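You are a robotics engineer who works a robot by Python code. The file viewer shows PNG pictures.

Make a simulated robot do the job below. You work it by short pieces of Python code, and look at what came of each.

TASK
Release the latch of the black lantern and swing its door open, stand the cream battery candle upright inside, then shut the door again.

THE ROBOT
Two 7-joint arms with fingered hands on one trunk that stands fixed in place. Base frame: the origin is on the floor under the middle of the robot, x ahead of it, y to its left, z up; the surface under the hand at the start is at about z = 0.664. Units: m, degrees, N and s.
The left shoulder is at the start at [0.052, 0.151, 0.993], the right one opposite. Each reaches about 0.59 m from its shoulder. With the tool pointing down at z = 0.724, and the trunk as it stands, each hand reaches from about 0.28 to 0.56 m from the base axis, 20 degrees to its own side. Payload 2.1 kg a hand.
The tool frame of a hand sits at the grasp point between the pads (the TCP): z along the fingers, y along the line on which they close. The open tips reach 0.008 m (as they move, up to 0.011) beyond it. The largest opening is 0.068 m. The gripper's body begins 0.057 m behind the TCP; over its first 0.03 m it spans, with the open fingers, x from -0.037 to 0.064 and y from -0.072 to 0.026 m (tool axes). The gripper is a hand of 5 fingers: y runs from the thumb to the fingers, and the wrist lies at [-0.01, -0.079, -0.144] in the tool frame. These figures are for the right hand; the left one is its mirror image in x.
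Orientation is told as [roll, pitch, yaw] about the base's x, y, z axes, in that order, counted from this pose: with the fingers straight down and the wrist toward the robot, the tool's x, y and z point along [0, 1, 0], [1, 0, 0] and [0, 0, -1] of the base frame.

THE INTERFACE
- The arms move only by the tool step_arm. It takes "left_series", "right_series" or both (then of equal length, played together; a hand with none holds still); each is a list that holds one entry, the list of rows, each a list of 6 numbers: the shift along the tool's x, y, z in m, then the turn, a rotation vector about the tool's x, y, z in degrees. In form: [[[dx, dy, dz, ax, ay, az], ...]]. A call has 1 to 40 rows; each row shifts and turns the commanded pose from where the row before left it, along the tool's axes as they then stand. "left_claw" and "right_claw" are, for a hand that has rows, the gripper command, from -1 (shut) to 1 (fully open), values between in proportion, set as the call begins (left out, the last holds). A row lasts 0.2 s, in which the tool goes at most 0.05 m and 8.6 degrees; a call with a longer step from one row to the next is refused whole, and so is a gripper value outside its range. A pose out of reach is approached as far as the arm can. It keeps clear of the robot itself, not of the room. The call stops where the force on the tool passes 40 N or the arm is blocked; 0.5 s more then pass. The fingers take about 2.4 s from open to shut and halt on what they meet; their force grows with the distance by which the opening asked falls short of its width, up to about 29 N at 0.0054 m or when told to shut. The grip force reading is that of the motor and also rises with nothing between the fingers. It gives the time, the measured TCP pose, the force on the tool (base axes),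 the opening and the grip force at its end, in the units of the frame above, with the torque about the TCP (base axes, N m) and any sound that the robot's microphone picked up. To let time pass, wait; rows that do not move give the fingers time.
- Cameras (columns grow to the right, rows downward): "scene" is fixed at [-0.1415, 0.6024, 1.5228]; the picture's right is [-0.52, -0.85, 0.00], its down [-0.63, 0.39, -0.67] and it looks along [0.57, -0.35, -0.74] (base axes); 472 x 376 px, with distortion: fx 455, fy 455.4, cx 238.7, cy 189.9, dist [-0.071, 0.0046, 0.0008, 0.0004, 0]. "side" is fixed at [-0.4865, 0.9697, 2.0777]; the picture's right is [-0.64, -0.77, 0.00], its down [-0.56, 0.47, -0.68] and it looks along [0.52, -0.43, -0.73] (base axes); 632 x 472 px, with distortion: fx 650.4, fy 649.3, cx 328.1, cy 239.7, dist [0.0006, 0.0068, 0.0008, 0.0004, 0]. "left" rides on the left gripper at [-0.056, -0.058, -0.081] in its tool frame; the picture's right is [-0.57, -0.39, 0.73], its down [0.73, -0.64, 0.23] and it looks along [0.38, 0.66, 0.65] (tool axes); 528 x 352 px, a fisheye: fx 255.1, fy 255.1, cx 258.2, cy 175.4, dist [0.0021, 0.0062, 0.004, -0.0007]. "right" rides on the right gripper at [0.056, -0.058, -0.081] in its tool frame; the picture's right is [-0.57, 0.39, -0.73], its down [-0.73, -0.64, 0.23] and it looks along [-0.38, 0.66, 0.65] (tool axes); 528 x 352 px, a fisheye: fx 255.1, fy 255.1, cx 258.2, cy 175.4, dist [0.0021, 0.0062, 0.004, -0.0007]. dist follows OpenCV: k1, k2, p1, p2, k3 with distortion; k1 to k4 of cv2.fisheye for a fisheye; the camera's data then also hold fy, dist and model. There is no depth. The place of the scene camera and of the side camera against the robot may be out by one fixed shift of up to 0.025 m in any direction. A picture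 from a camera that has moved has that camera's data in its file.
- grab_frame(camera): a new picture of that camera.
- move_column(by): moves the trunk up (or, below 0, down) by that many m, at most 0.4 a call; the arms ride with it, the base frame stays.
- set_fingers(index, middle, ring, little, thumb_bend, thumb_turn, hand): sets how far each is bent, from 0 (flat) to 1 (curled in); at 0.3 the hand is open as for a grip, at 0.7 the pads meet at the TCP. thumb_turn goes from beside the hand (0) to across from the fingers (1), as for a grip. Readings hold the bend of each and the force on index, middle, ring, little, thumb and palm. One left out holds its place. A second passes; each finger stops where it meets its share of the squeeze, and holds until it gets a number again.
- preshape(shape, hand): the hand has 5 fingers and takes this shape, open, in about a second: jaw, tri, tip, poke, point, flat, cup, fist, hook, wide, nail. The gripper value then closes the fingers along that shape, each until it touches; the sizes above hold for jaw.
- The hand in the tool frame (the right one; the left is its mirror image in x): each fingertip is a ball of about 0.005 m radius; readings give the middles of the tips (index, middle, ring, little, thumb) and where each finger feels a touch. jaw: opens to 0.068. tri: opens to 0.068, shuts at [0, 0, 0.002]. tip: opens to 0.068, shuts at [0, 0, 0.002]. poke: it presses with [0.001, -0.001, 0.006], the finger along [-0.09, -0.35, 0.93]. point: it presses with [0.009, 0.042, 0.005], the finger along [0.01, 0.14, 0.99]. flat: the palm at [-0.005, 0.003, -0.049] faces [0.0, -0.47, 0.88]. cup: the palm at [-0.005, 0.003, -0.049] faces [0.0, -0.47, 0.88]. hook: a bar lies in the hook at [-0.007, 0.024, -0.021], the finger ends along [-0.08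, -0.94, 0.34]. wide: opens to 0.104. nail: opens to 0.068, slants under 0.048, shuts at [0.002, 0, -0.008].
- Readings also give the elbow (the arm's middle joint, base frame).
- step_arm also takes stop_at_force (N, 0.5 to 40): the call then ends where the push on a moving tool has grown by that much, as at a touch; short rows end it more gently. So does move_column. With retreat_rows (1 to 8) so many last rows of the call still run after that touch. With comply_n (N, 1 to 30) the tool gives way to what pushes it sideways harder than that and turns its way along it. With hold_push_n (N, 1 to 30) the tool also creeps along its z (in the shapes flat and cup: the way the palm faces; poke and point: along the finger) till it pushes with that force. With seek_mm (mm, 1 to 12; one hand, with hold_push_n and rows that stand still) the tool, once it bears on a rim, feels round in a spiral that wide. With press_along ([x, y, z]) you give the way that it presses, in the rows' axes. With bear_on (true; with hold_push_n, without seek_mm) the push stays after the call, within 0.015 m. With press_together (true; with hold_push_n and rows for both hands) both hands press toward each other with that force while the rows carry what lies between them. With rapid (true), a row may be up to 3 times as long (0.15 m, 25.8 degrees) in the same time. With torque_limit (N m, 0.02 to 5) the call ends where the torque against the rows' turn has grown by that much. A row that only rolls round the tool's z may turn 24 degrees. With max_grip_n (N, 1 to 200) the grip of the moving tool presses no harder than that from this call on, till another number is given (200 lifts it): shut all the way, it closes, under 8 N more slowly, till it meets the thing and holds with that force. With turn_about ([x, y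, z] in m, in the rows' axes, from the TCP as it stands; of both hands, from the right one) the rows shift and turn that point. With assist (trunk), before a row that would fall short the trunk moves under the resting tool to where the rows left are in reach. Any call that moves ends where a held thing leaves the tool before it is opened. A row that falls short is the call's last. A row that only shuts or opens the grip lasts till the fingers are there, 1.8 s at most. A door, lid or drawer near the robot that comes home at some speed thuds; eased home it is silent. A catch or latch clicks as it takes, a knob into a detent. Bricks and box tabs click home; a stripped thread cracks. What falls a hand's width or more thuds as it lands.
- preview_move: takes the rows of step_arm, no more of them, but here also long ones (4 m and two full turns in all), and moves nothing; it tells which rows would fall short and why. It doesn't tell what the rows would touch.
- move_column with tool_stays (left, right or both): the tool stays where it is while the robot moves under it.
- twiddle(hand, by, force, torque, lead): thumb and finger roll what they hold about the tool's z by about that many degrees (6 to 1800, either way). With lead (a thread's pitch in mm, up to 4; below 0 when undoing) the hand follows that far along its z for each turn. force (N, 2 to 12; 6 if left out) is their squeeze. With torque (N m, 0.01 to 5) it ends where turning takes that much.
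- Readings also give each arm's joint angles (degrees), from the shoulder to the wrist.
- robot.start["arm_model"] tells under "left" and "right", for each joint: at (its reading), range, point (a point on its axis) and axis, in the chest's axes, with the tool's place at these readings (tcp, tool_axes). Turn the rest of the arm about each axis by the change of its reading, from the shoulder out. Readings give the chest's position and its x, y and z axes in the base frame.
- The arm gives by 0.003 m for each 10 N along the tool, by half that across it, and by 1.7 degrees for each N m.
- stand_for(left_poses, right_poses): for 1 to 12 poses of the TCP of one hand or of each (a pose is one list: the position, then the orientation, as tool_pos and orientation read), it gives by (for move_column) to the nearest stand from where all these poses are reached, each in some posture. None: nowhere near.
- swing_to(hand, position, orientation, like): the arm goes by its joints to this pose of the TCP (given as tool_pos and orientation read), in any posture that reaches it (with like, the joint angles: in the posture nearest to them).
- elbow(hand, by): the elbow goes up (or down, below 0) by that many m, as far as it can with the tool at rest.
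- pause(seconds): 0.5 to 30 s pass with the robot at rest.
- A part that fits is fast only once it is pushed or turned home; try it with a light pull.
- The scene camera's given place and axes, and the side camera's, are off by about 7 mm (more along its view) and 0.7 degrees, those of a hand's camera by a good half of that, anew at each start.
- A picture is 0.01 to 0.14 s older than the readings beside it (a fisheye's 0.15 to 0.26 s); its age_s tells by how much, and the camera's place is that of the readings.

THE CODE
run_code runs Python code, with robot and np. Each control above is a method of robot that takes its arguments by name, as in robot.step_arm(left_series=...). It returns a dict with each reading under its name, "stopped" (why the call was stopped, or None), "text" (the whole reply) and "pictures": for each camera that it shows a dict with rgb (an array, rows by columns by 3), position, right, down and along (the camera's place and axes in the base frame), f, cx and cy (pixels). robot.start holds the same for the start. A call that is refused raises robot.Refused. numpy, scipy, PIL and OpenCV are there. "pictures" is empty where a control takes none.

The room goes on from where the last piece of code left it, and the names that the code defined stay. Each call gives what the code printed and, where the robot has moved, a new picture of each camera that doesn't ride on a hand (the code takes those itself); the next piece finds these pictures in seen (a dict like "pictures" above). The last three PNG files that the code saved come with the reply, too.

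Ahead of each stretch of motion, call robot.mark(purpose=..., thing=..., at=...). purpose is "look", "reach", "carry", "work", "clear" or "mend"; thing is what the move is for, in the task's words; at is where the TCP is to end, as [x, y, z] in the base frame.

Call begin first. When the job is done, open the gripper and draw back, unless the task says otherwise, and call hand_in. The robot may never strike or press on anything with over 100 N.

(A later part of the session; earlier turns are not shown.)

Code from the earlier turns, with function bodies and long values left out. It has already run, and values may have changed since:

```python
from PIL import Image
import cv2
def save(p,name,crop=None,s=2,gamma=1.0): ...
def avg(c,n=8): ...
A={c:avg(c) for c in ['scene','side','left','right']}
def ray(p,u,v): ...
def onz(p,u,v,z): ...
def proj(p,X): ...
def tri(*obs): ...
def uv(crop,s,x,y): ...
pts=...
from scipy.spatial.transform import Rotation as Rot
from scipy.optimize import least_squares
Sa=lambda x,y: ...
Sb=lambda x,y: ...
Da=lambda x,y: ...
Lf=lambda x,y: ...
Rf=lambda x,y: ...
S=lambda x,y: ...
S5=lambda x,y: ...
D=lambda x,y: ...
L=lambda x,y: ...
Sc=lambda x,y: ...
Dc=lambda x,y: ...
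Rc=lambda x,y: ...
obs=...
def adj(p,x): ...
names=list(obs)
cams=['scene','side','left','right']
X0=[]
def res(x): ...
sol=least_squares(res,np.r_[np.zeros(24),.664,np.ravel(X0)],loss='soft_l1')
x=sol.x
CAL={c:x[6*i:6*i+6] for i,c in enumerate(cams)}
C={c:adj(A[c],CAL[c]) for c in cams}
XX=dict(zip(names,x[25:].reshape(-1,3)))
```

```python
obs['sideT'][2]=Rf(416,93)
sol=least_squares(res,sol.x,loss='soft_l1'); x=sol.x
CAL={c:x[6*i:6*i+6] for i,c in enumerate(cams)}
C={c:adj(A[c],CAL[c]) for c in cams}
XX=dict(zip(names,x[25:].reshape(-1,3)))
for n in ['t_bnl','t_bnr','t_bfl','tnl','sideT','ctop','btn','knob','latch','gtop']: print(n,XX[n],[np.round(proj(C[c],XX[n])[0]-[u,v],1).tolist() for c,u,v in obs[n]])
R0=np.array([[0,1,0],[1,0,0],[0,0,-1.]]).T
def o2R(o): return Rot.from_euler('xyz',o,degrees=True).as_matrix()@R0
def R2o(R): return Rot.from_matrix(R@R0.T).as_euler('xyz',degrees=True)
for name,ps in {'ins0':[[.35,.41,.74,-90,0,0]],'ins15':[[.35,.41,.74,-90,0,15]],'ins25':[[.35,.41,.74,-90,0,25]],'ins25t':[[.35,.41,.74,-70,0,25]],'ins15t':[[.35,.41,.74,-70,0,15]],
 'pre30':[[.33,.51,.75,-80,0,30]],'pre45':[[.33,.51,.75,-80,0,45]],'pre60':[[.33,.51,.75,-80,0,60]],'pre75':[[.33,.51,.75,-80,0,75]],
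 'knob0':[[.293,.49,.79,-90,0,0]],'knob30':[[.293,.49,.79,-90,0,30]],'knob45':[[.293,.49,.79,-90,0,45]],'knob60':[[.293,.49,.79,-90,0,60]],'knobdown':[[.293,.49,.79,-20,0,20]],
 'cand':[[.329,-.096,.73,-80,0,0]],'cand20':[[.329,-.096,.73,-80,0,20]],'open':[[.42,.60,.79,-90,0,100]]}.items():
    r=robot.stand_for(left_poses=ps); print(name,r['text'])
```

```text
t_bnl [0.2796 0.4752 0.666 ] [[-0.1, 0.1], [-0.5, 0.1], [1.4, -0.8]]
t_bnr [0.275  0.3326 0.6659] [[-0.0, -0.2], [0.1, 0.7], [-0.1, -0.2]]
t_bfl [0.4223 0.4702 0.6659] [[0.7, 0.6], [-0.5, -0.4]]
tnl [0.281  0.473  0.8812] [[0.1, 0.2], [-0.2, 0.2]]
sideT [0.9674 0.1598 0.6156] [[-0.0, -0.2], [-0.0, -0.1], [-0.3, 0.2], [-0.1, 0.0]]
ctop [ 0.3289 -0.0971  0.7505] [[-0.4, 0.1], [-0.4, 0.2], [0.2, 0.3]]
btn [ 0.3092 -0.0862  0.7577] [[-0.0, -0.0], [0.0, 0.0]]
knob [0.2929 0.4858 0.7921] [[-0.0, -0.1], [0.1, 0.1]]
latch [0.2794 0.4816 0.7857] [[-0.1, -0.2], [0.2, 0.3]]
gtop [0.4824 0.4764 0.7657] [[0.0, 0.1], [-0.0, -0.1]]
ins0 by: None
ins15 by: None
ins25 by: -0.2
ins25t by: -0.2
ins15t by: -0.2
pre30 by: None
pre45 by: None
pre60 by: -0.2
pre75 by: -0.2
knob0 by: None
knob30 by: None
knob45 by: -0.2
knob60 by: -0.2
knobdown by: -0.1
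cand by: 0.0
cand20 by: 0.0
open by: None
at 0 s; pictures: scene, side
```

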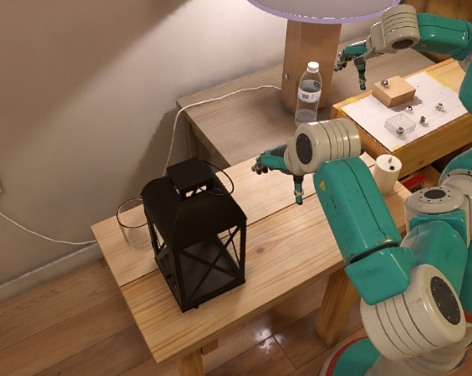

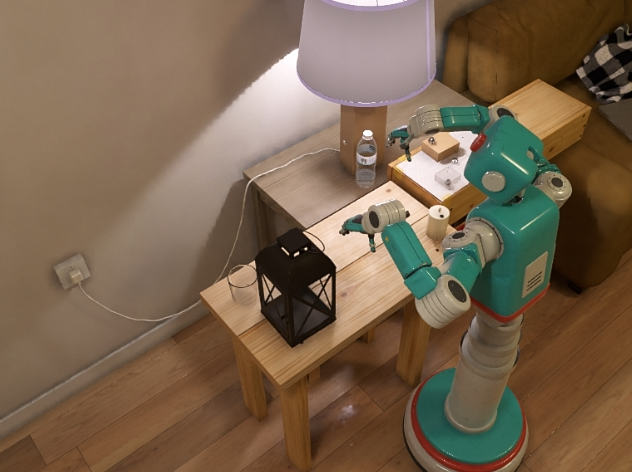

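```python
AM=robot.start['arm_model']
def fk(q,ch,side='left'):
    m=AM[side]; R=np.eye(3); t=np.zeros(3); pts=[];axs=[]
    for i in range(7):
        p=np.array(m['point'][i]);a=np.array(m['axis'][i]);a/=np.linalg.norm(a)
        pts.append(R@p+t);axs.append(R@a)
        Ri=Rot.from_rotvec(a*np.radians(q[i]-m['at'][i])).as_matrix()
        t=t+R@(p-Ri@p);R=R@Ri
    cp,cR=ch
    return cR@(R@np.array(m['tcp'])+t)+cp, cR@R@np.array(m['tool_axes']).T, np.array(pts)@cR.T+cp, np.array(axs)@cR.T
def chest(r): return np.array(r['chest position']),np.array(r['chest axes']).T
ch0=chest(robot.start); q0=np.array(robot.start['left_joint angles'])
p,R,pts,ax=fk(q0,ch0); print(p,R2o(R));print(pts); print((pts-p)@R); print(ax@R)
for e in (2,10,20,30,40,50,60,90):
    q=q0.copy();q[3]=e;_,_,pts,_=fk(q,ch0);print(e,np.linalg.norm(pts[5]-pts[1]))
sh=np.array([.052,.151,.993-.2])
W=np.array([.01,-.079,-.144])
for pos in ([.293,.49,.79],[.35,.41,.73],[.35,.44,.73],[.34,.47,.74],[.33,.51,.74],[.29,.53,.74],[.33,.56,.79],[.40,.60,.79]):
    print(pos)
    for roll in (-90,-70,-50,-30,0):
        print('  ',roll,[round(float(np.linalg.norm(np.array(pos)+o2R([roll,0,y])@W-sh)),3) for y in (0,15,30,45,60,75,90)])
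```

```text
[0.2217 0.3002 0.9992] [ 0.0346 -0.2193 -0.0335]
[[ 0.0524  0.0924  0.9924]
 [ 0.0525  0.1516  0.9924]
 [ 0.0172  0.2035  1.011 ]
 [-0.046   0.3327  1.0688]
 [ 0.0143  0.3397  1.1023]
 [ 0.1419  0.31    1.1427]
 [ 0.1752  0.31    1.099 ]]
[[-0.2079 -0.1691  0.006 ]
 [-0.1487 -0.1691  0.0061]
 [-0.0967 -0.2044 -0.0126]
 [ 0.0324 -0.2674 -0.0706]
 [ 0.0395 -0.207  -0.1038]
 [ 0.0099 -0.0792 -0.1438]
 [ 0.0098 -0.0461 -0.0999]]
[[-1.      0.0003 -0.0006]
 [ 0.0007  0.4688 -0.8832]
 [-0.7933  0.538   0.2848]
 [ 0.5231  0.3631  0.771 ]
 [ 0.2158 -0.9317  0.2922]
 [-0.9736 -0.1823  0.1373]
 [-0.0001 -0.6019 -0.7986]]
2 0.420826307739139
10 0.42282598445154035
20 0.4224331275894333
30 0.4188303969444814
40 0.4120453478510339
50 0.40212987576874976
60 0.3891598450720594
90 0.3330282644923362
[0.293, 0.49, 0.79]
   -90 [0.51, 0.475, 0.436, 0.394, 0.351, 0.311, 0.278]
   -70 [0.506, 0.472, 0.434, 0.393, 0.351, 0.313, 0.282]
   -50 [0.491, 0.459, 0.425, 0.389, 0.354, 0.323, 0.3]
   -30 [0.465, 0.438, 0.409, 0.382, 0.357, 0.338, 0.327]
   0 [0.41, 0.392, 0.378, 0.369, 0.365, 0.367, 0.375]
[0.35, 0.41, 0.73]
   -90 [0.464, 0.427, 0.386, 0.344, 0.304, 0.27, 0.248]
   -70 [0.455, 0.417, 0.376, 0.335, 0.295, 0.263, 0.241]
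   -50 [0.435, 0.401, 0.364, 0.328, 0.295, 0.27, 0.256]
   -30 [0.408, 0.379, 0.35, 0.324, 0.304, 0.291, 0.288]
   0 [0.356, 0.341, 0.33, 0.326, 0.327, 0.336, 0.349]
[0.35, 0.44, 0.73]
   -90 [0.491, 0.453, 0.413, 0.37, 0.33, 0.295, 0.27]
   -70 [0.481, 0.444, 0.404, 0.362, 0.322, 0.288, 0.265]
   -50 [0.462, 0.427, 0.391, 0.354, 0.321, 0.294, 0.278]
   -30 [0.433, 0.404, 0.376, 0.349, 0.327, 0.312, 0.307]
   0 [0.379, 0.363, 0.352, 0.346, 0.346, 0.353, 0.366]
[0.34, 0.47, 0.74]
   -90 [0.512, 0.475, 0.435, 0.393, 0.351, 0.314, 0.287]
   -70 [0.503, 0.467, 0.427, 0.386, 0.345, 0.309, 0.283]
   -50 [0.484, 0.451, 0.415, 0.378, 0.344, 0.315, 0.297]
   -30 [0.456, 0.427, 0.398, 0.371, 0.348, 0.331, 0.324]
   0 [0.4, 0.383, 0.371, 0.363, 0.362, 0.367, 0.378]
[0.33, 0.51, 0.74]
   -90 [0.545, 0.509, 0.469, 0.427, 0.385, 0.347, 0.317]
   -70 [0.536, 0.501, 0.462, 0.42, 0.379, 0.342, 0.313]
   -50 [0.517, 0.484, 0.448, 0.411, 0.376, 0.346, 0.325]
   -30 [0.487, 0.459, 0.43, 0.402, 0.377, 0.359, 0.349]
   0 [0.429, 0.411, 0.397, 0.388, 0.385, 0.389, 0.398]
[0.29, 0.53, 0.74]
   -90 [0.55, 0.517, 0.479, 0.437, 0.395, 0.355, 0.321]
   -70 [0.542, 0.509, 0.471, 0.43, 0.388, 0.349, 0.316]
   -50 [0.522, 0.49, 0.456, 0.419, 0.383, 0.35, 0.325]
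   -30 [0.491, 0.463, 0.434, 0.406, 0.38, 0.359, 0.345]
   0 [0.43, 0.411, 0.396, 0.385, 0.379, 0.38, 0.388]
[0.33, 0.56, 0.79]
   -90 [0.588, 0.553, 0.513, 0.471, 0.428, 0.389, 0.356]
   -70 [0.584, 0.549, 0.511, 0.469, 0.428, 0.39, 0.36]
   -50 [0.568, 0.536, 0.501, 0.465, 0.43, 0.399, 0.376]
   -30 [0.541, 0.514, 0.485, 0.457, 0.433, 0.413, 0.402]
   0 [0.485, 0.467, 0.452, 0.443, 0.438, 0.44, 0.448]
[0.4, 0.6, 0.79]
   -90 [0.651, 0.614, 0.573, 0.53, 0.489, 0.451, 0.423]
   -70 [0.647, 0.611, 0.571, 0.529, 0.489, 0.454, 0.427]
   -50 [0.632, 0.598, 0.562, 0.526, 0.492, 0.464, 0.444]
   -30 [0.605, 0.577, 0.548, 0.521, 0.498, 0.48, 0.471]
   0 [0.55, 0.533, 0.52, 0.511, 0.508, 0.512, 0.521]
at 0 s; pictures: none, as the robot has not moved
```

```python
import time
def pose_for_wrist(w,o): 
    return [float(v) for v in np.array(w)-o2R(o)@W]+list(o)
t=time.time()
for z in (0.99,0.9,0.8,0.7,0.6):
    out=[]
    for xx in (0.40,0.43,0.45,0.47,0.49,0.52,0.56):
        r=robot.stand_for(left_poses=[pose_for_wrist([xx,0.19,z],[0,-60,0])]); out.append((xx,r['by']))
    print(z,out,time.time()-t)
for z in (0.5,0.45,0.42,0.40,0.38,0.36):
    r=robot.stand_for(left_poses=[pose_for_wrist([0.1,0.28,z],[0,0,0])]); print(z,r['by'])
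```

```text
0.99 [(0.4, 0.0), (0.43, 0.0), (0.45, 0.0), (0.47, None), (0.49, None), (0.52, None), (0.56, None)] 0.4251840114593506
0.9 [(0.4, -0.1), (0.43, -0.1), (0.45, -0.1), (0.47, -0.2), (0.49, None), (0.52, None), (0.56, None)] 0.8849971294403076
0.8 [(0.4, -0.2), (0.43, -0.2), (0.45, -0.2), (0.47, -0.2), (0.49, None), (0.52, None), (0.56, None)] 1.360851764678955
0.7 [(0.4, -0.2), (0.43, -0.2), (0.45, -0.2), (0.47, -0.2), (0.49, None), (0.52, None), (0.56, None)] 1.8228583335876465
0.6 [(0.4, -0.2), (0.43, -0.2), (0.45, None), (0.47, None), (0.49, None), (0.52, None), (0.56, None)] 2.2416791915893555
0.5 -0.2
0.45 -0.2
0.42 -0.2
0.4 None
0.38 None
0.36 None
at 0 s; pictures: scene, side
```

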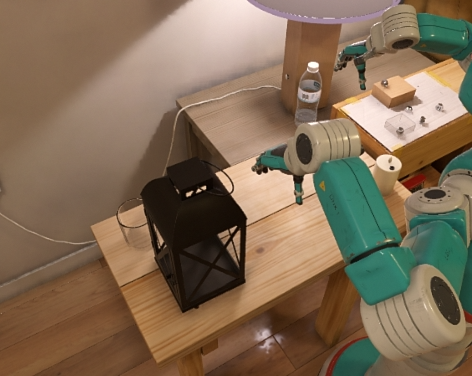

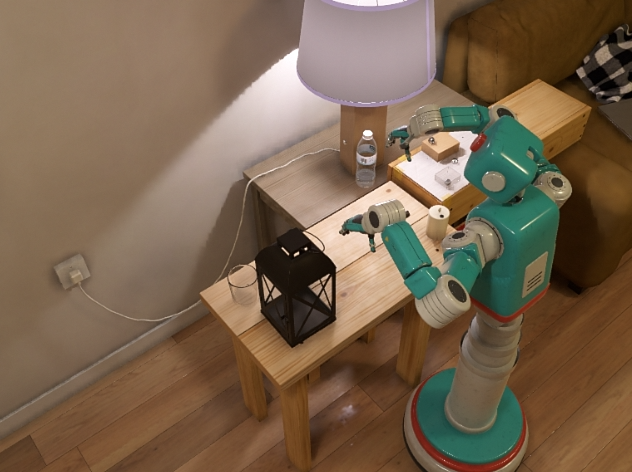

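```python
def bis(f,a,b,n=8):
    for i in range(n):
        m=(a+b)/2
        if f(m): a=m
        else: b=m
    return (a+b)/2
for z in (1.093,0.993,0.893,0.84,0.79,0.7,0.6,0.5):
    xm=bis(lambda xx: robot.stand_for(left_poses=[pose_for_wrist([xx,0.19,z],[0,-60,0])])['by'] is not None,0.3,0.55,9)
    print(z,round(xm,4),robot.stand_for(left_poses=[pose_for_wrist([xm-.001,0.19,z],[0,-60,0])])['by'])
save(A['side'],'d.png',(330,80,600,472),3,0.8)
```

```text
1.093 0.4404 0.0
0.993 0.455 -0.1
0.893 0.4741 -0.2
0.84 0.4843 -0.2
0.79 0.4873 -0.2
0.7 0.477 -0.2
0.6 0.4394 -0.2
0.5 0.3627 -0.2
at 0 s; pictures: scene, side, d.png
```

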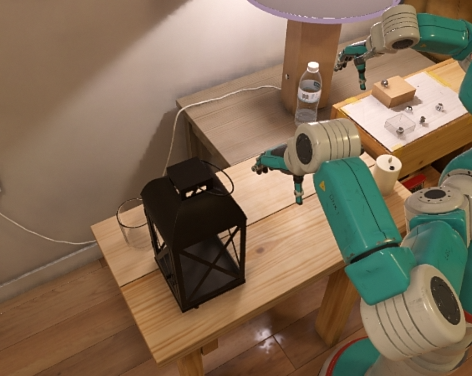

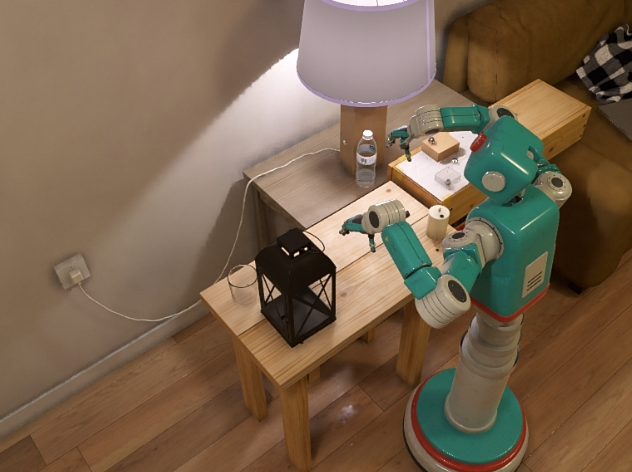

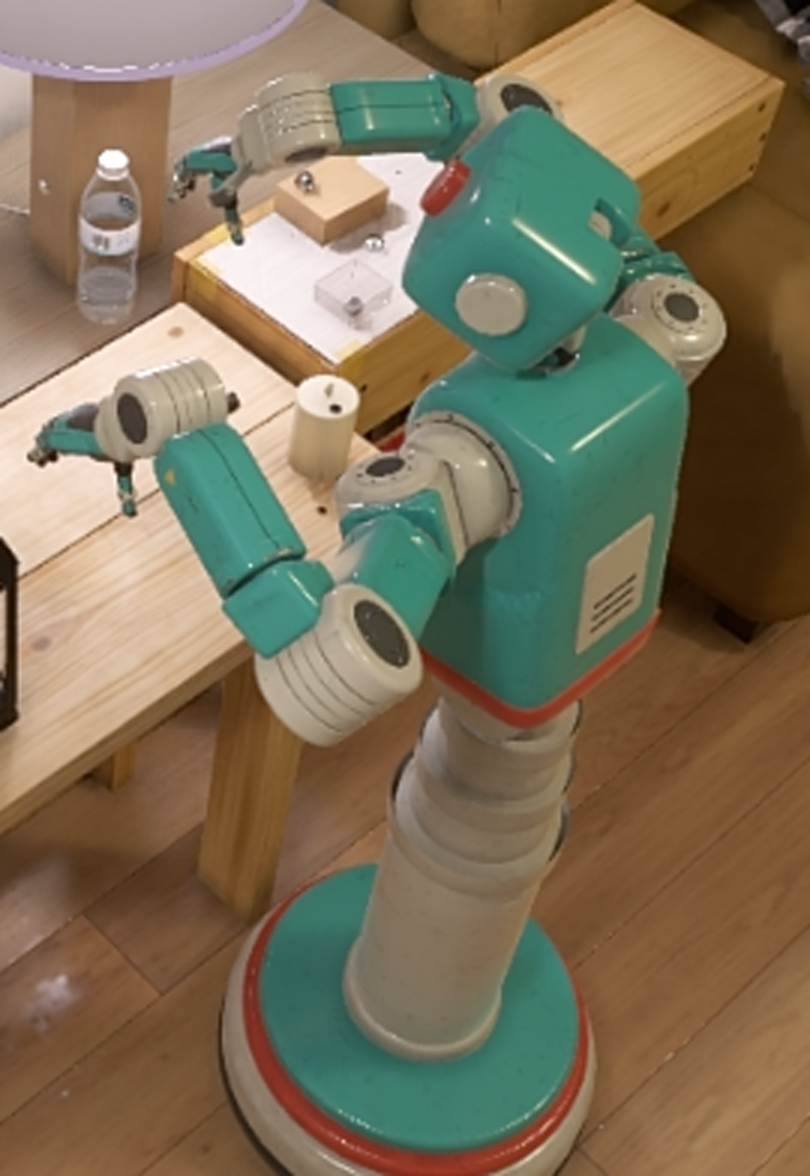

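```python
B={c:avg(c,30) for c in ['scene','side']}
def zoom(p,name,crop,s,lo=0,hi=90,g=0.8):
    im=p['rgb'][crop[1]:crop[3],crop[0]:crop[2]].astype(np.float32)
    im=np.clip((im-lo)/(hi-lo),0,1)**g*255
    im=np.clip(cv2.resize(im,None,fx=s,fy=s,interpolation=cv2.INTER_LANCZOS4),0,255).astype(np.uint8)
    Image.fromarray(im).save(name); return im
zoom(B['scene'],'s.png',(158,262,190,294),24,5,70,1)
zoom(B['side'],'d.png',(270,303,302,335),24,5,70,1)
r=robot.preview_move(left_series=[[[0.2,0,0,0,0,0]]]); print(r)
```

```text
{'stopped': None, 'text': 'every row is in reach\nleft fingertips at the last pose, as now bent (base frame): [[0.262, 0.496, 0.997], [0.263, 0.507, 0.996], [0.263, 0.518, 0.999], [0.261, 0.528, 1.011], [0.185, 0.5, 0.998]]', 'every row is in reach': '', 'left fingertips at the last pose, as now bent (base frame)': [[0.262, 0.496, 0.997], [0.263, 0.507, 0.996], [0.263, 0.518, 0.999], [0.261, 0.528, 1.011], [0.185, 0.5, 0.998]], 'pictures': {}}
at 0 s; pictures: scene, side, s.png, d.png
```

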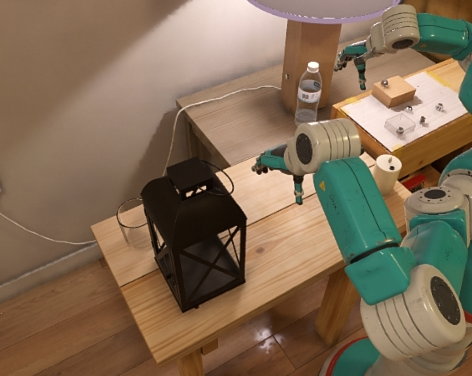

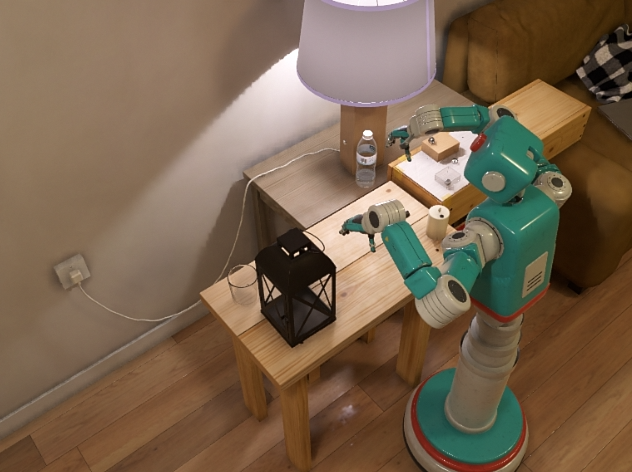

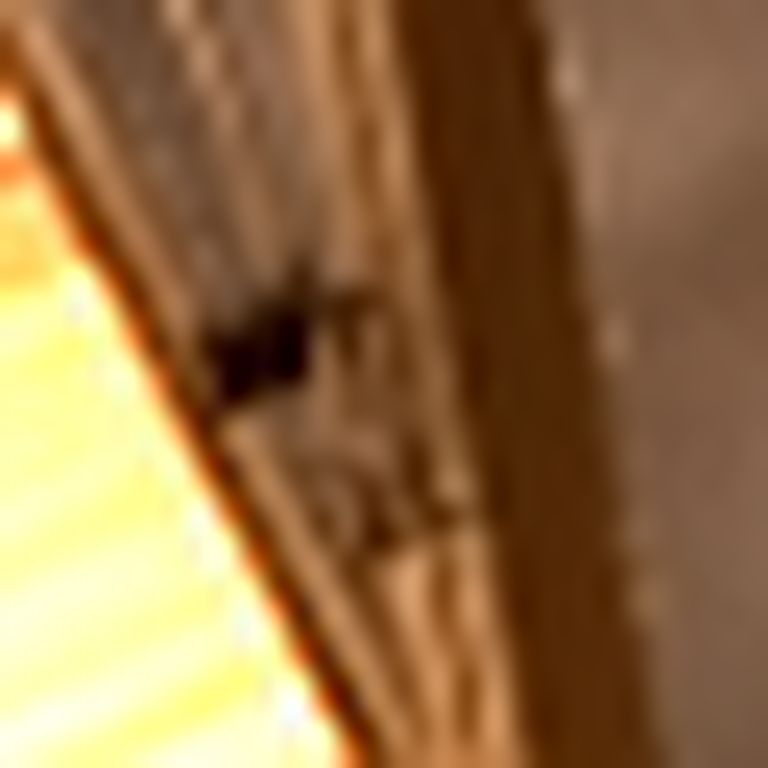

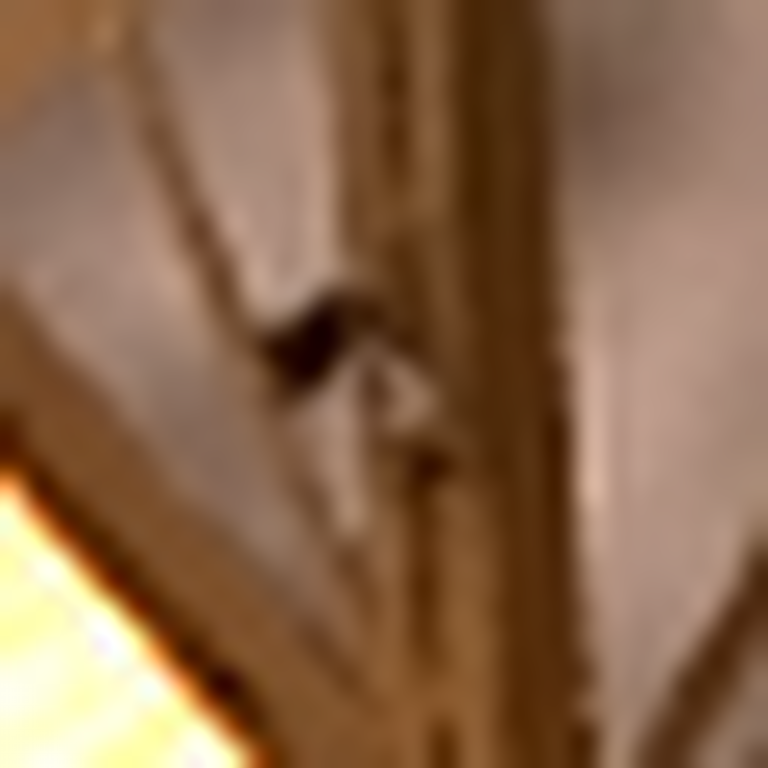

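```python
from scipy.interpolate import PchipInterpolator, CubicSpline
from scipy.spatial.transform import Slerp, RotationSpline
ST=dict(robot.start)
def upd(r):
    for k,v in r.items():
        if k not in('pictures',): ST[k]=v
    return r
def cur(h='left'): return np.array(ST[h+'_tool_pos']),o2R(ST[h+'_orientation'])
def show(r,h='left'):
    upd(r)
    print('t',r.get('clock'),'stopped',r['stopped'])
    for l in r['text'].split('\n'):
        if not l.startswith('right_' if h=='left' else 'zzz') and not l.startswith('clock'): print('  ',l)
def PZ(p,o): return (np.array(p,float), o2R(o) if np.shape(o)==(3,) else np.array(o))
def path(way,ds=0.03,da=7,n=None,ease=True):
    Ps=np.array([w[0] for w in way]); Rs=Rot.from_matrix([w[1] for w in way])
    seg=[max(np.linalg.norm(Ps[i+1]-Ps[i])/ds,np.degrees((Rs[i].inv()*Rs[i+1]).magnitude())/da,1e-3) for i in range(len(way)-1)]
    T=np.r_[0,np.cumsum(seg)]
    if n is None: n=int(np.ceil(T[-1]))+(1 if ease else 0)
    w=np.ones(n)
    if ease and n>=4: w[0]=w[-1]=0.5
    t=np.cumsum(w)/w.sum()*T[-1]; t[-1]=T[-1]
    if len(way)>2: pp=PchipInterpolator(T,Ps)(t); rr=RotationSpline(T,Rs)(t)
    else: pp=Ps[0]+np.outer(t/T[-1],Ps[1]-Ps[0]); rr=Slerp(T,Rs)(t)
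    return [(pp[i],rr[i].as_matrix()) for i in range(n)]
def rows(start,poses):
    out=[];p,R=start
    for p2,R2 in poses:
        out.append([float(v) for v in np.r_[R.T@(p2-p),Rot.from_matrix(R.T@R2).as_rotvec(degrees=True)]]);p,R=p2,R2
    return out
def ik(p,R,q,ch,side='left',it=60):
    q=np.array(q,float); rg=np.array(AM[side]['range'])
    for _ in range(it):
        pp,RR,pts,ax=fk(q,ch,side)
        e=np.r_[p-pp,0.2*Rot.from_matrix(R@RR.T).as_rotvec()]
        if np.linalg.norm(e)<2e-5: break
        J=np.r_[np.cross(ax,pp-pts).T,0.2*ax.T]
        dq=J.T@np.linalg.solve(J@J.T+1e-4*np.eye(6),e); m=np.abs(dq).max()
        q=np.clip(q+np.degrees(dq*min(1,0.15/m)),rg[:,0],rg[:,1])
    return q,np.linalg.norm(e),pts
def sim(poses,q,ch,side='left',pr=2):
    for i,(p,R) in enumerate(poses):
        q,e,pts=ik(p,R,q,ch,side)
        if pr and (i%pr==0 or i==len(poses)-1): print(i,np.round(p,3),np.round(R2o(R)),'q',np.round(q),'e%.4f'%e,'el',np.round(pts[3],3),'wr',np.round(pts[5],3),'d%.3f'%np.linalg.norm(pts[5]-pts[1]))
    return q
pl=path([cur(),PZ([.225,.43,1.015],[-38,0,30]),PZ([.24,.525,1.025],[-75,0,58])],n=15)
pr_=path([cur('right'),PZ([.37,-.24,1.10],[0,-45,0])],n=15)
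sim(pl,q0,ch0); sim(pr_,ST['right_joint angles'],ch0,'right')
print(robot.preview_move(left_series=[rows(cur(),pl)],right_series=[rows(cur('right'),pr_)])['text'])
# neighbours on the right
for nm,o in {'cab corner':[Sa(930,492),Da(1010,368)],'block top':[Sa(925,272),Da(992,172)],'bottle cap':[Sa(613,140),Da(711,92)],'cabfar':[Sa(692,302),Da(793,217)]}.items():
    print(nm,tri(*[(C[c],u,v) for c,u,v in o]))
```

```text
0 [0.225 0.311 0.999] [-3. -1.  2.] q [ 71. 127. -33. 123. 118. -71.  13.] e0.0000 el [-0.044  0.334  1.067] wr [0.144 0.324 1.142] d0.246
2 [0.225 0.349 1.005] [-13.  -2.  11.] q [ 74. 127. -41. 110. 123. -71.  10.] e0.0000 el [-0.046  0.337  1.058] wr [0.136 0.376 1.14 ] d0.282
4 [0.225 0.386 1.01 ] [-24.  -1.  19.] q [ 75. 125. -45.  97. 127. -73.  10.] e0.0000 el [-0.04   0.342  1.052] wr [0.126 0.423 1.136] d0.316
6 [0.225 0.42  1.014] [-35.  -0.  27.] q [ 76. 122. -49.  85. 131. -74.  10.] e0.0000 el [-0.033  0.347  1.046] wr [0.113 0.463 1.126] d0.344
8 [0.226 0.451 1.017] [-45.  -0.  35.] q [ 79. 120. -53.  75. 135. -72.  11.] e0.0000 el [-0.027  0.352  1.037] wr [0.098 0.493 1.111] d0.365
10 [0.229 0.48  1.021] [-56.  -1.  44.] q [ 84. 117. -59.  67. 140. -68.  13.] e0.0000 el [-0.023  0.355  1.026] wr [0.085 0.515 1.091] d0.378
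12 [0.235 0.507 1.023] [-67.  -1.  52.] q [ 89. 116. -66.  63. 145. -60.  16.] e0.0000 el [-0.02   0.358  1.015] wr [0.078 0.528 1.069] d0.384
14 [0.24  0.525 1.025] [-75.   0.  58.] q [ 93. 115. -71.  62. 149. -54.  18.] e0.0000 el [-0.018  0.359  1.007] wr [0.078 0.533 1.053] d0.387
0 [ 0.414 -0.006  0.977] [ 0. -1. -0.] q [ 114.   18.  -78.   90. -112.   94. -112.] e0.0000 el [ 0.258 -0.195  1.055] wr [ 0.331 -0.016  1.118] d0.334
2 [ 0.407 -0.041  0.995] [ 0. -8. -0.] q [ 115.   28.  -76.  101. -114.   94. -111.] e0.0000 el [ 0.246 -0.231  1.058] wr [ 0.309 -0.051  1.126] d0.306
4 [ 0.401 -0.076  1.013] [  0. -14.  -0.] q [ 117.   38.  -75.  110. -116.   93. -112.] e0.0000 el [ 0.228 -0.264  1.058] wr [ 0.288 -0.085  1.133] d0.282
6 [ 0.394 -0.11   1.031] [  0. -21.  -0.] q [ 118.   47.  -72.  117. -118.   91. -114.] e0.0000 el [ 0.206 -0.294  1.054] wr [ 0.269 -0.12   1.138] d0.263
8 [ 0.388 -0.145  1.05 ] [  0. -27.  -0.] q [ 118.   57.  -70.  122. -119.   87. -119.] e0.0000 el [ 0.18  -0.32   1.048] wr [ 0.251 -0.155  1.141] d0.249
10 [ 0.381 -0.179  1.068] [  0. -34.  -0.] q [ 118.   66.  -67.  125. -120.   81. -124.] e0.0000 el [ 0.151 -0.341  1.038] wr [ 0.236 -0.189  1.144] d0.241
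12 [ 0.375 -0.214  1.086] [  0. -40.  -0.] q [ 118.   76.  -64.  125. -119.   73. -129.] e0.0000 el [ 0.121 -0.356  1.028] wr [ 0.222 -0.224  1.145] d0.240
14 [ 0.37 -0.24  1.1 ] [ -0. -45.  -0.] q [ 117.   82.  -63.  124. -118.   65. -134.] e0.0000 el [ 0.099 -0.363  1.021] wr [ 0.212 -0.25   1.146] d0.243
every row is in reach
left fingertips at the last pose, as now bent (base frame): [[0.261, 0.556, 1.03], [0.26, 0.557, 1.019], [0.255, 0.56, 1.009], [0.242, 0.566, 1.002], [0.218, 0.491, 1.026]]
right fingertips at the last pose, as now bent (base frame): [[0.397, -0.238, 1.126], [0.398, -0.249, 1.126], [0.396, -0.26, 1.128], [0.386, -0.27, 1.135], [0.342, -0.242, 1.072]]
cab corner (array([ 0.3749, -0.1673,  0.7128]), [0.0008, 0.0008])
block top (array([ 0.5221, -0.2962,  0.7397]), [0.0008, 0.0008])
bottle cap (array([ 0.6677, -0.1228,  0.8188]), [0.0001, 0.0001])
cabfar (array([ 0.6248, -0.1816,  0.6884]), [0.0006, 0.0006])
at 0 s; pictures: scene, side
```

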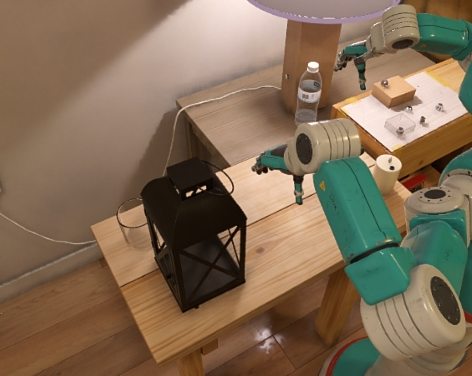

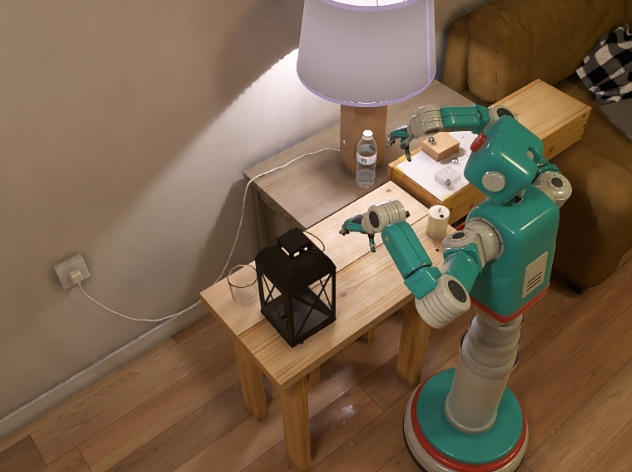

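```python
robot.mark(purpose='reach',thing='latch of the black lantern',at=[.24,.525,.79])
r=robot.step_arm(left_series=[rows(cur(),pl)],right_series=[rows(cur('right'),pr_)]); show(r,'both')
H=[]  # hand camera pictures with their poses
def hp(n=6,c='left'):
    p=avg(c,n); p['tcp']=cur(c); H.append(p); return p
p=hp(); save(p,'l.png',None,2,0.55)
```

```text
t 4.2 stopped None
   left_tool_pos: [0.2375, 0.5247, 1.0268]
   left_orientation: [-75.0, 0.1, 58.1]
   left_contact_force: [-0.2, 0.1, 0.1]
   left_ft_torque: [0.01, 0.03, -0.02]
   left_width: 0.0678
   left_finger_force: 0.0
   left_shape: jaw
   left_bend: [0.3, 0.3, 0.3, 0.3, 0.3, 0.97]
   left_finger forces: [0.0, 0.1, 0.1, 0.0, 0.1, 0.1]
   left_fingertips: [[-0.0036, 0.0379, 0.0021], [0.0071, 0.0392, 0.0031], [0.0176, 0.0387, -0.0003], [0.028, 0.0373, -0.0129], [0.0001, -0.0391, 0.0009]]
   left_joint angles: [98.8, 115.0, -71.0, 61.9, 142.7, -55.9, 20.8]
   left_elbow: [-0.0194, 0.3602, 1.0002]
   right_tool_pos: [0.368, -0.2415, 1.1005]
   right_orientation: [-0.1, -45.0, 0.2]
   right_contact_force: [-0.9, -1.1, 0.3]
   right_ft_torque: [-0.03, 0.01, 0.0]
   right_width: 0.0678
   right_finger_force: 0.0
   right_shape: jaw
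   right_bend: [0.3, 0.3, 0.3, 0.3, 0.3, 0.97]
   right_finger forces: [0.0, 0.0, 0.0, 0.0, 0.0, 0.0]
   right_fingertips: [[0.0035, 0.038, 0.0019], [-0.0077, 0.0385, 0.003], [-0.0175, 0.04, -0.0005], [-0.0286, 0.0364, -0.0114], [0.0005, -0.0392, 0.0012]]
   right_joint angles: [116.1, 82.8, -61.2, 124.4, -117.4, 65.8, -134.4]
   right_elbow: [0.0974, -0.3648, 1.0206]
   left joints allow a turn about the tool's z of: [50.0, -50.0]
   right joints allow a turn about the tool's z of: [320.0, -20.0]
   trunk travel left (down, up): [-0.235, 0.669]
   chest position: [0.0341, 0.0003, 0.9964]
   chest axes: [[0.9891, -0.0001, -0.1472], [0.0, 1.0, -0.0008], [0.1472, 0.0008, 0.9891]]
at 4 s; pictures: scene, side, l.png
```

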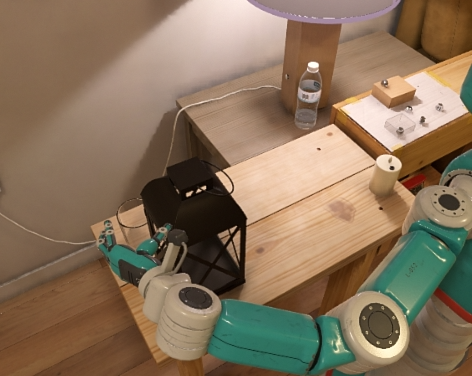

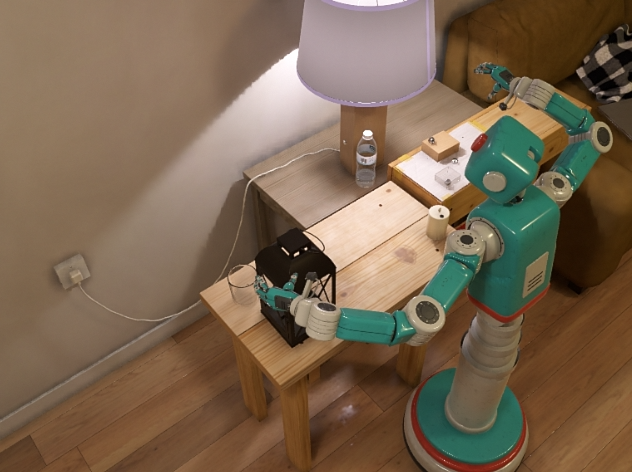

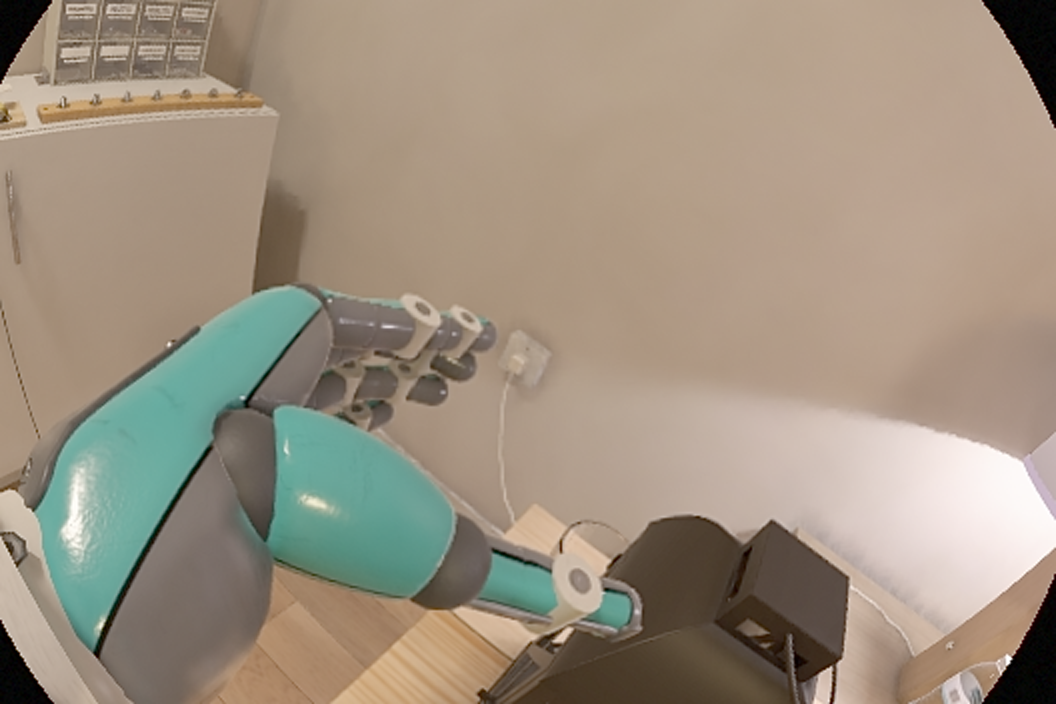

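```python
A1={c:avg(c,8) for c in ['scene','side']}
r=robot.move_column(by=-0.235); show(r,'both')
p=hp(10); save(p,'l.png',None,2,0.55)
```

```text
t 7.4 stopped None
   left_tool_pos: [0.2371, 0.5257, 0.7927]
   left_orientation: [-75.1, 0.2, 58.1]
   left_contact_force: [0.0, -0.6, -0.6]
   left_ft_torque: [0.02, 0.01, -0.01]
   left_width: 0.0678
   left_finger_force: 0.2
   left_shape: jaw
   left_bend: [0.3, 0.3, 0.3, 0.3, 0.3, 0.97]
   left_finger forces: [0.0, 0.1, 0.0, 0.1, 0.0, 0.0]
   left_fingertips: [[-0.0036, 0.0379, 0.0021], [0.0071, 0.0392, 0.0031], [0.0176, 0.0387, -0.0003], [0.028, 0.0373, -0.0129], [0.0001, -0.0391, 0.0009]]
   left_joint angles: [119.3, 119.2, -68.3, 61.2, 134.4, -65.9, 23.4]
   left_elbow: [0.0098, 0.3534, 0.749]
   right_tool_pos: [0.3689, -0.2422, 0.8663]
   right_orientation: [-0.1, -45.0, 0.2]
   right_contact_force: [-0.4, -0.2, -0.3]
   right_ft_torque: [-0.01, 0.01, 0.0]
   right_width: 0.0678
   right_finger_force: 0.0
   right_shape: jaw
   right_bend: [0.3, 0.3, 0.3, 0.3, 0.3, 0.97]
   right_finger forces: [0.0, 0.0, 0.0, 0.0, 0.1, 0.0]
   right_fingertips: [[0.0035, 0.038, 0.0019], [-0.0077, 0.0385, 0.003], [-0.0175, 0.04, -0.0005], [-0.0286, 0.0364, -0.0114], [0.0005, -0.0392, 0.0012]]
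   right_joint angles: [103.6, 88.4, -28.3, 131.5, -109.7, 71.5, -134.9]
   right_elbow: [0.1147, -0.3666, 0.7736]
   trunk travel left (down, up): [0.0, 0.904]
   chest position: [0.079, 0.002, 0.76]
   chest axes: [[0.9396, -0.0003, -0.3422], [0.0, 1.0, -0.0008], [0.3422, 0.0008, 0.9396]]
at 7 s; pictures: scene, side, l.png
```

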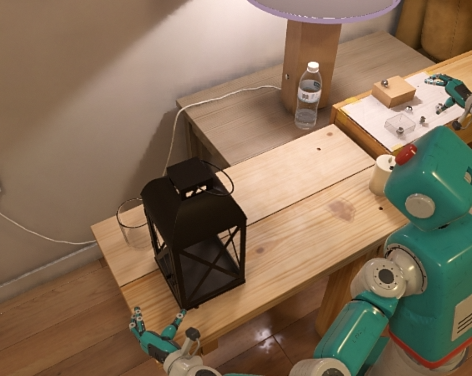

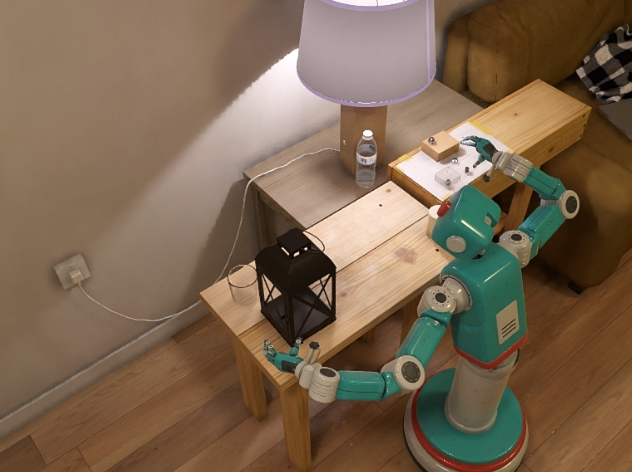

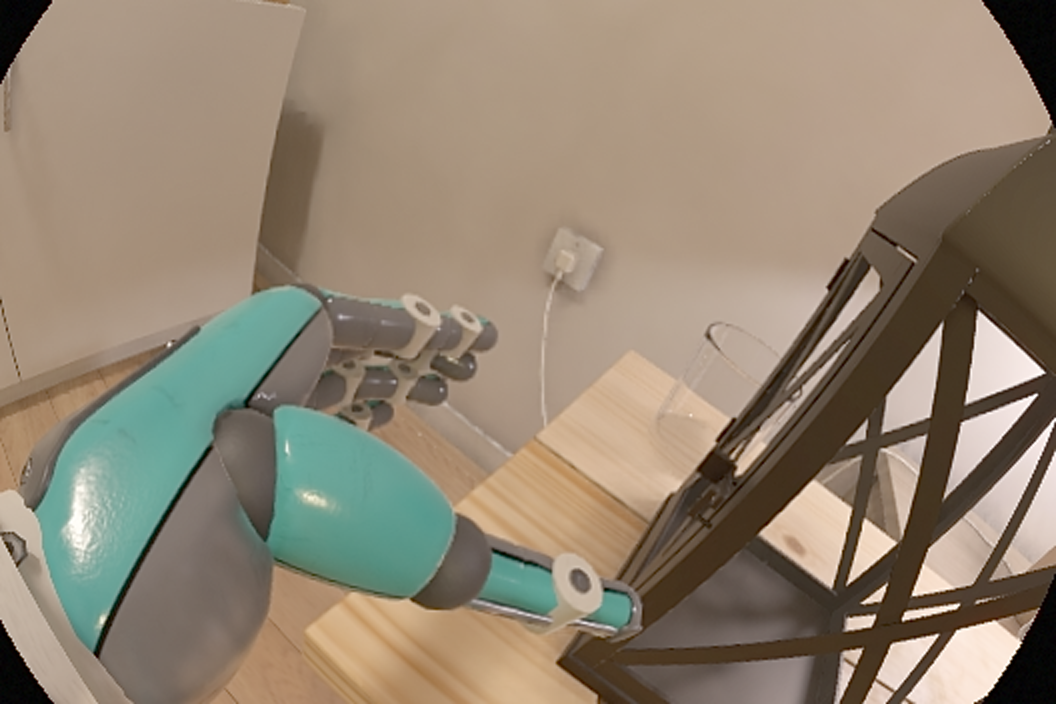

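```python
p=avg('left',30); p['tcp']=cur(); H[-1]=p
def virt(p,target,half,name=None,N=900,lo=0,hi=110,g=0.7):
    o=np.array(p['position']); a=np.array(target)-o; d=np.linalg.norm(a); a/=d
    rt=np.cross(a,[0,0,1]); rt/=np.linalg.norm(rt); dn=np.cross(a,rt)
    f=N/2/(half/d); u,v=np.meshgrid(np.arange(N),np.arange(N))
    X=o+a+((u.ravel()-N/2)/f)[:,None]*rt+((v.ravel()-N/2)/f)[:,None]*dn
    m=proj(p,X).reshape(N,N,2).astype(np.float32)
    im=(np.clip((p['rgb'].astype(np.float32)-lo)/(hi-lo),0,1)**g*255).astype(np.float32)
    out=np.clip(cv2.remap(im,m[...,0],m[...,1],cv2.INTER_LANCZOS4),0,255).astype(np.uint8)
    if name: Image.fromarray(out).save(name)
    return dict(rgb=out,position=o,right=rt,down=dn,along=a,f=f,fy=f,cx=N/2,cy=N/2,dist=np.zeros(5),model='radial')
V1=virt(p,[.287,.483,.788],0.03,'a.png')
V1w=virt(p,[.30,.47,.78],0.14,'b.png',hi=200,g=.55)
A2={c:avg(c,8) for c in ['scene','side']}
```

```text
at 7 s; pictures: a.png, b.png
```

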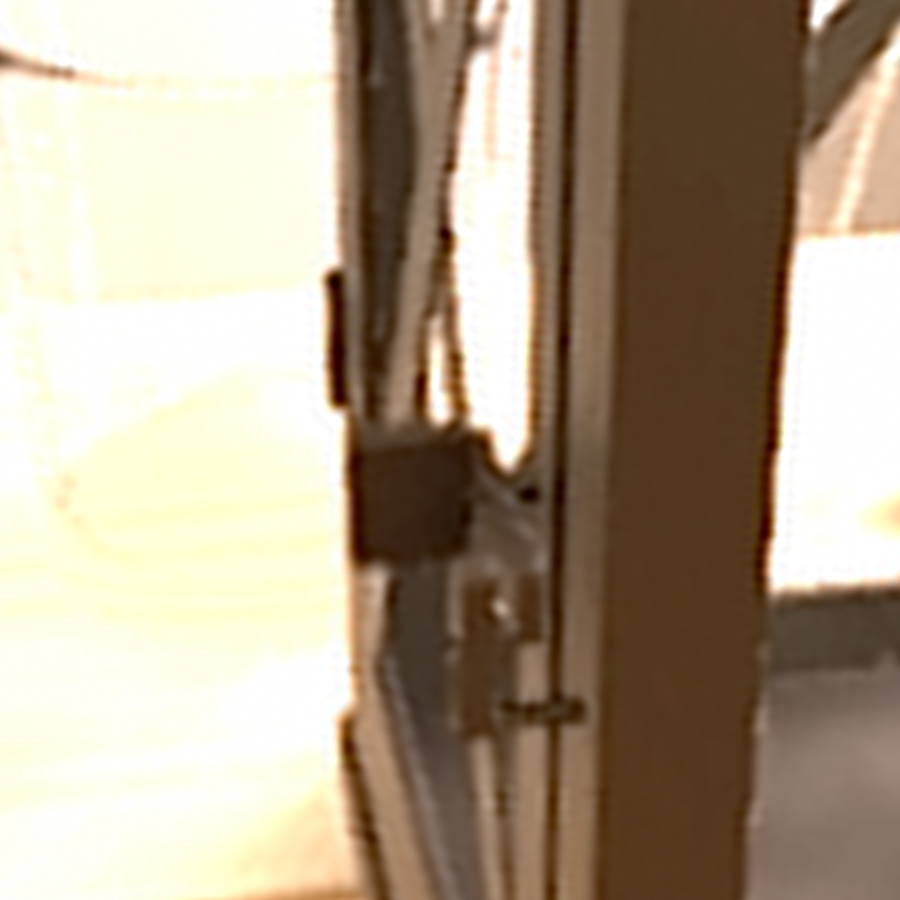

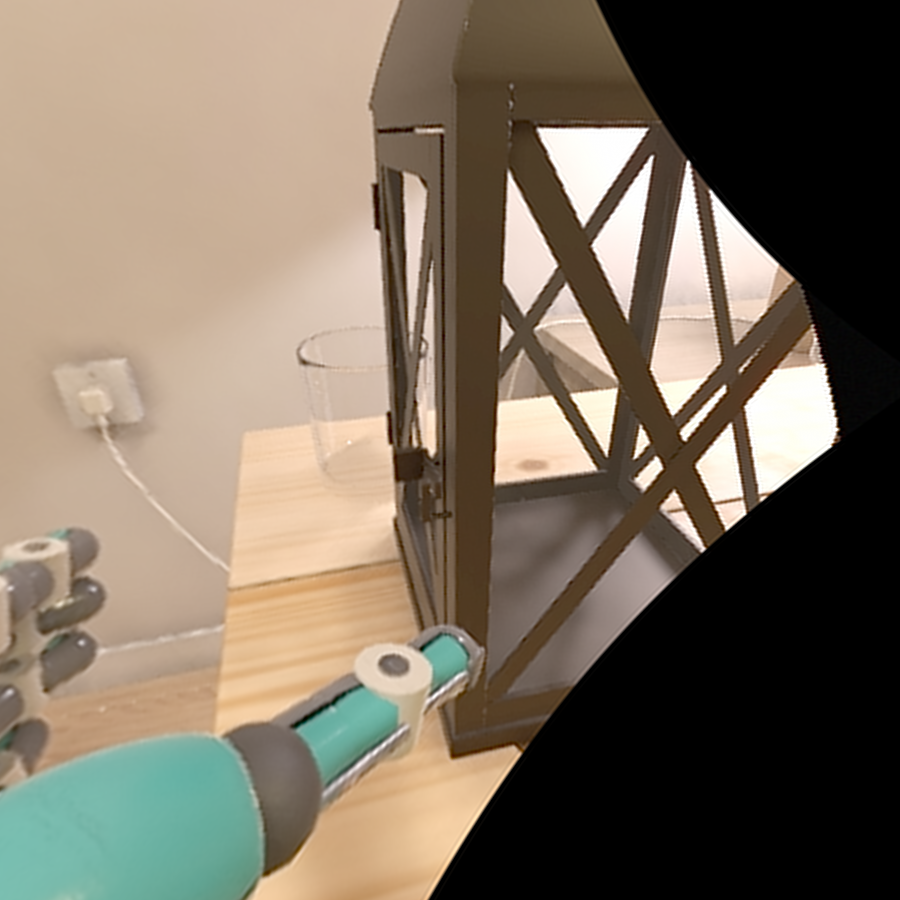

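```python
ch=chest(ST); q=np.array(ST['left_joint angles']); pp,RR,pts,_=fk(q,ch); print(pp-cur()[0]); SH=pts[1]; print(SH)
CAM=np.array([-.056,-.058,-.081])
def ori(yaw,tilt,spin):
    # z heading: yaw=0 -> -y, 90 -> +x ; tilt: down from level ; spin>0: thumb goes up
    return o2R([-90+tilt,0,yaw])@Rot.from_euler('z',-spin,degrees=True).as_matrix()
print(ori(58,0,45))
lat=np.array([.288,.481,.787])
for P_ in ([.305,.525,.80],):
  for yaw in (45,55,65,75):
    for tilt in (0,15):
      for spin in (0,30,60,90):
        R=ori(yaw,tilt,spin); c=P_+R@CAM; v=c-lat
        print(yaw,tilt,spin,'d%.3f'%np.linalg.norm(P_+R@W-SH),c,'ang %.0f'%np.degrees(np.arcsin(v[1]/np.linalg.norm(v))),'dist %.3f'%np.linalg.norm(v), R.T@(lat-P_))
```

```text
[-0.0027 -0.0013  0.0024]
[0.0944 0.1513 0.7544]
[[-0.3747  0.3747  0.848 ]
 [-0.5997  0.5997 -0.5299]
 [-0.7071 -0.7071 -0.    ]]
45 0 0 d0.424 [0.2067 0.5413 0.856 ] ang 29 dist 0.122 [ 0.013  -0.0431  0.0191]
45 0 30 d0.434 [0.232  0.5666 0.8775] ang 39 dist 0.137 [ 0.0328 -0.0309  0.0191]
45 0 60 d0.461 [0.2615 0.5961 0.8782] ang 50 dist 0.149 [ 0.0439 -0.0103  0.0191]
45 0 90 d0.495 [0.2873 0.6219 0.858 ] ang 63 dist 0.158 [0.0431 0.013  0.0191]
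45 15 0 d0.428 [0.2189 0.5291 0.8751] ang 23 dist 0.122 [ 0.0076 -0.0431  0.0218]
45 15 30 d0.435 [0.2481 0.5504 0.8958] ang 31 dist 0.135 [ 0.0282 -0.0335  0.0218]
45 15 60 d0.459 [0.2778 0.5798 0.8965] ang 42 dist 0.148 [ 0.0412 -0.015   0.0218]
45 15 90 d0.493 [0.2999 0.6093 0.877 ] ang 55 dist 0.157 [0.0431 0.0076 0.0218]
55 0 0 d0.396 [0.2054 0.5239 0.856 ] ang 22 dist 0.116 [ 0.013  -0.0458  0.0113]
55 0 30 d0.407 [0.2259 0.5533 0.8775] ang 33 dist 0.131 [ 0.0342 -0.0332  0.0113]
55 0 60 d0.436 [0.2498 0.5874 0.8782] ang 47 dist 0.145 [ 0.0462 -0.0116  0.0113]
55 0 90 d0.473 [0.2708 0.6173 0.858 ] ang 62 dist 0.155 [0.0458 0.013  0.0113]
55 15 0 d0.400 [0.2195 0.5141 0.8751] ang 17 dist 0.116 [ 0.0096 -0.0458  0.0143]
55 15 30 d0.409 [0.2446 0.5402 0.8958] ang 27 dist 0.131 [ 0.0312 -0.0348  0.0143]
55 15 60 d0.437 [0.2687 0.5742 0.8965] ang 40 dist 0.145 [ 0.0445 -0.0146  0.0143]
55 15 90 d0.474 [0.2853 0.6071 0.877 ] ang 54 dist 0.155 [0.0458 0.0096 0.0143]
65 0 0 d0.368 [0.2071 0.5067 0.856 ] ang 14 dist 0.109 [ 0.013  -0.0471  0.0032]
65 0 30 d0.379 [0.2222 0.5391 0.8775] ang 27 dist 0.126 [ 0.0348 -0.0343  0.0032]
65 0 60 d0.410 [0.2398 0.5769 0.8782] ang 43 dist 0.141 [ 0.0473 -0.0123  0.0032]
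65 0 90 d0.450 [0.2553 0.61   0.858 ] ang 59 dist 0.151 [0.0471 0.013  0.0032]
65 15 0 d0.373 [0.2227 0.4994 0.8751] ang 10 dist 0.111 [ 0.0117 -0.0471  0.0064]
65 15 30 d0.385 [0.2429 0.5294 0.8958] ang 22 dist 0.127 [ 0.0337 -0.0349  0.0064]
65 15 60 d0.416 [0.2607 0.5672 0.8965] ang 37 dist 0.142 [ 0.0466 -0.0134  0.0064]
65 15 90 d0.455 [0.2714 0.6025 0.877 ] ang 53 dist 0.152 [0.0471 0.0117 0.0064]
75 0 0 d0.340 [0.2117 0.4899 0.856 ] ang 5 dist 0.103 [ 0.013  -0.0469 -0.005 ]
75 0 30 d0.352 [0.221  0.5245 0.8775] ang 21 dist 0.121 [ 0.0347 -0.0341 -0.005 ]
75 0 60 d0.385 [0.2318 0.5648 0.8782] ang 38 dist 0.136 [ 0.0471 -0.0122 -0.005 ]
75 0 90 d0.426 [0.2413 0.6001 0.858 ] ang 54 dist 0.146 [ 0.0469  0.013  -0.005 ]
75 15 0 d0.346 [0.2284 0.4855 0.8751] ang 2 dist 0.106 [ 0.0139 -0.0469 -0.0015]
75 15 30 d0.361 [0.243  0.5186 0.8958] ang 18 dist 0.124 [ 0.0355 -0.0337 -0.0015]
75 15 60 d0.395 [0.254  0.5588 0.8965] ang 34 dist 0.139 [ 0.0475 -0.0114 -0.0015]
75 15 90 d0.436 [0.2584 0.5955 0.877 ] ang 50 dist 0.149 [ 0.0469  0.0139 -0.0015]
at 7 s; pictures: none, as the robot has not moved
```

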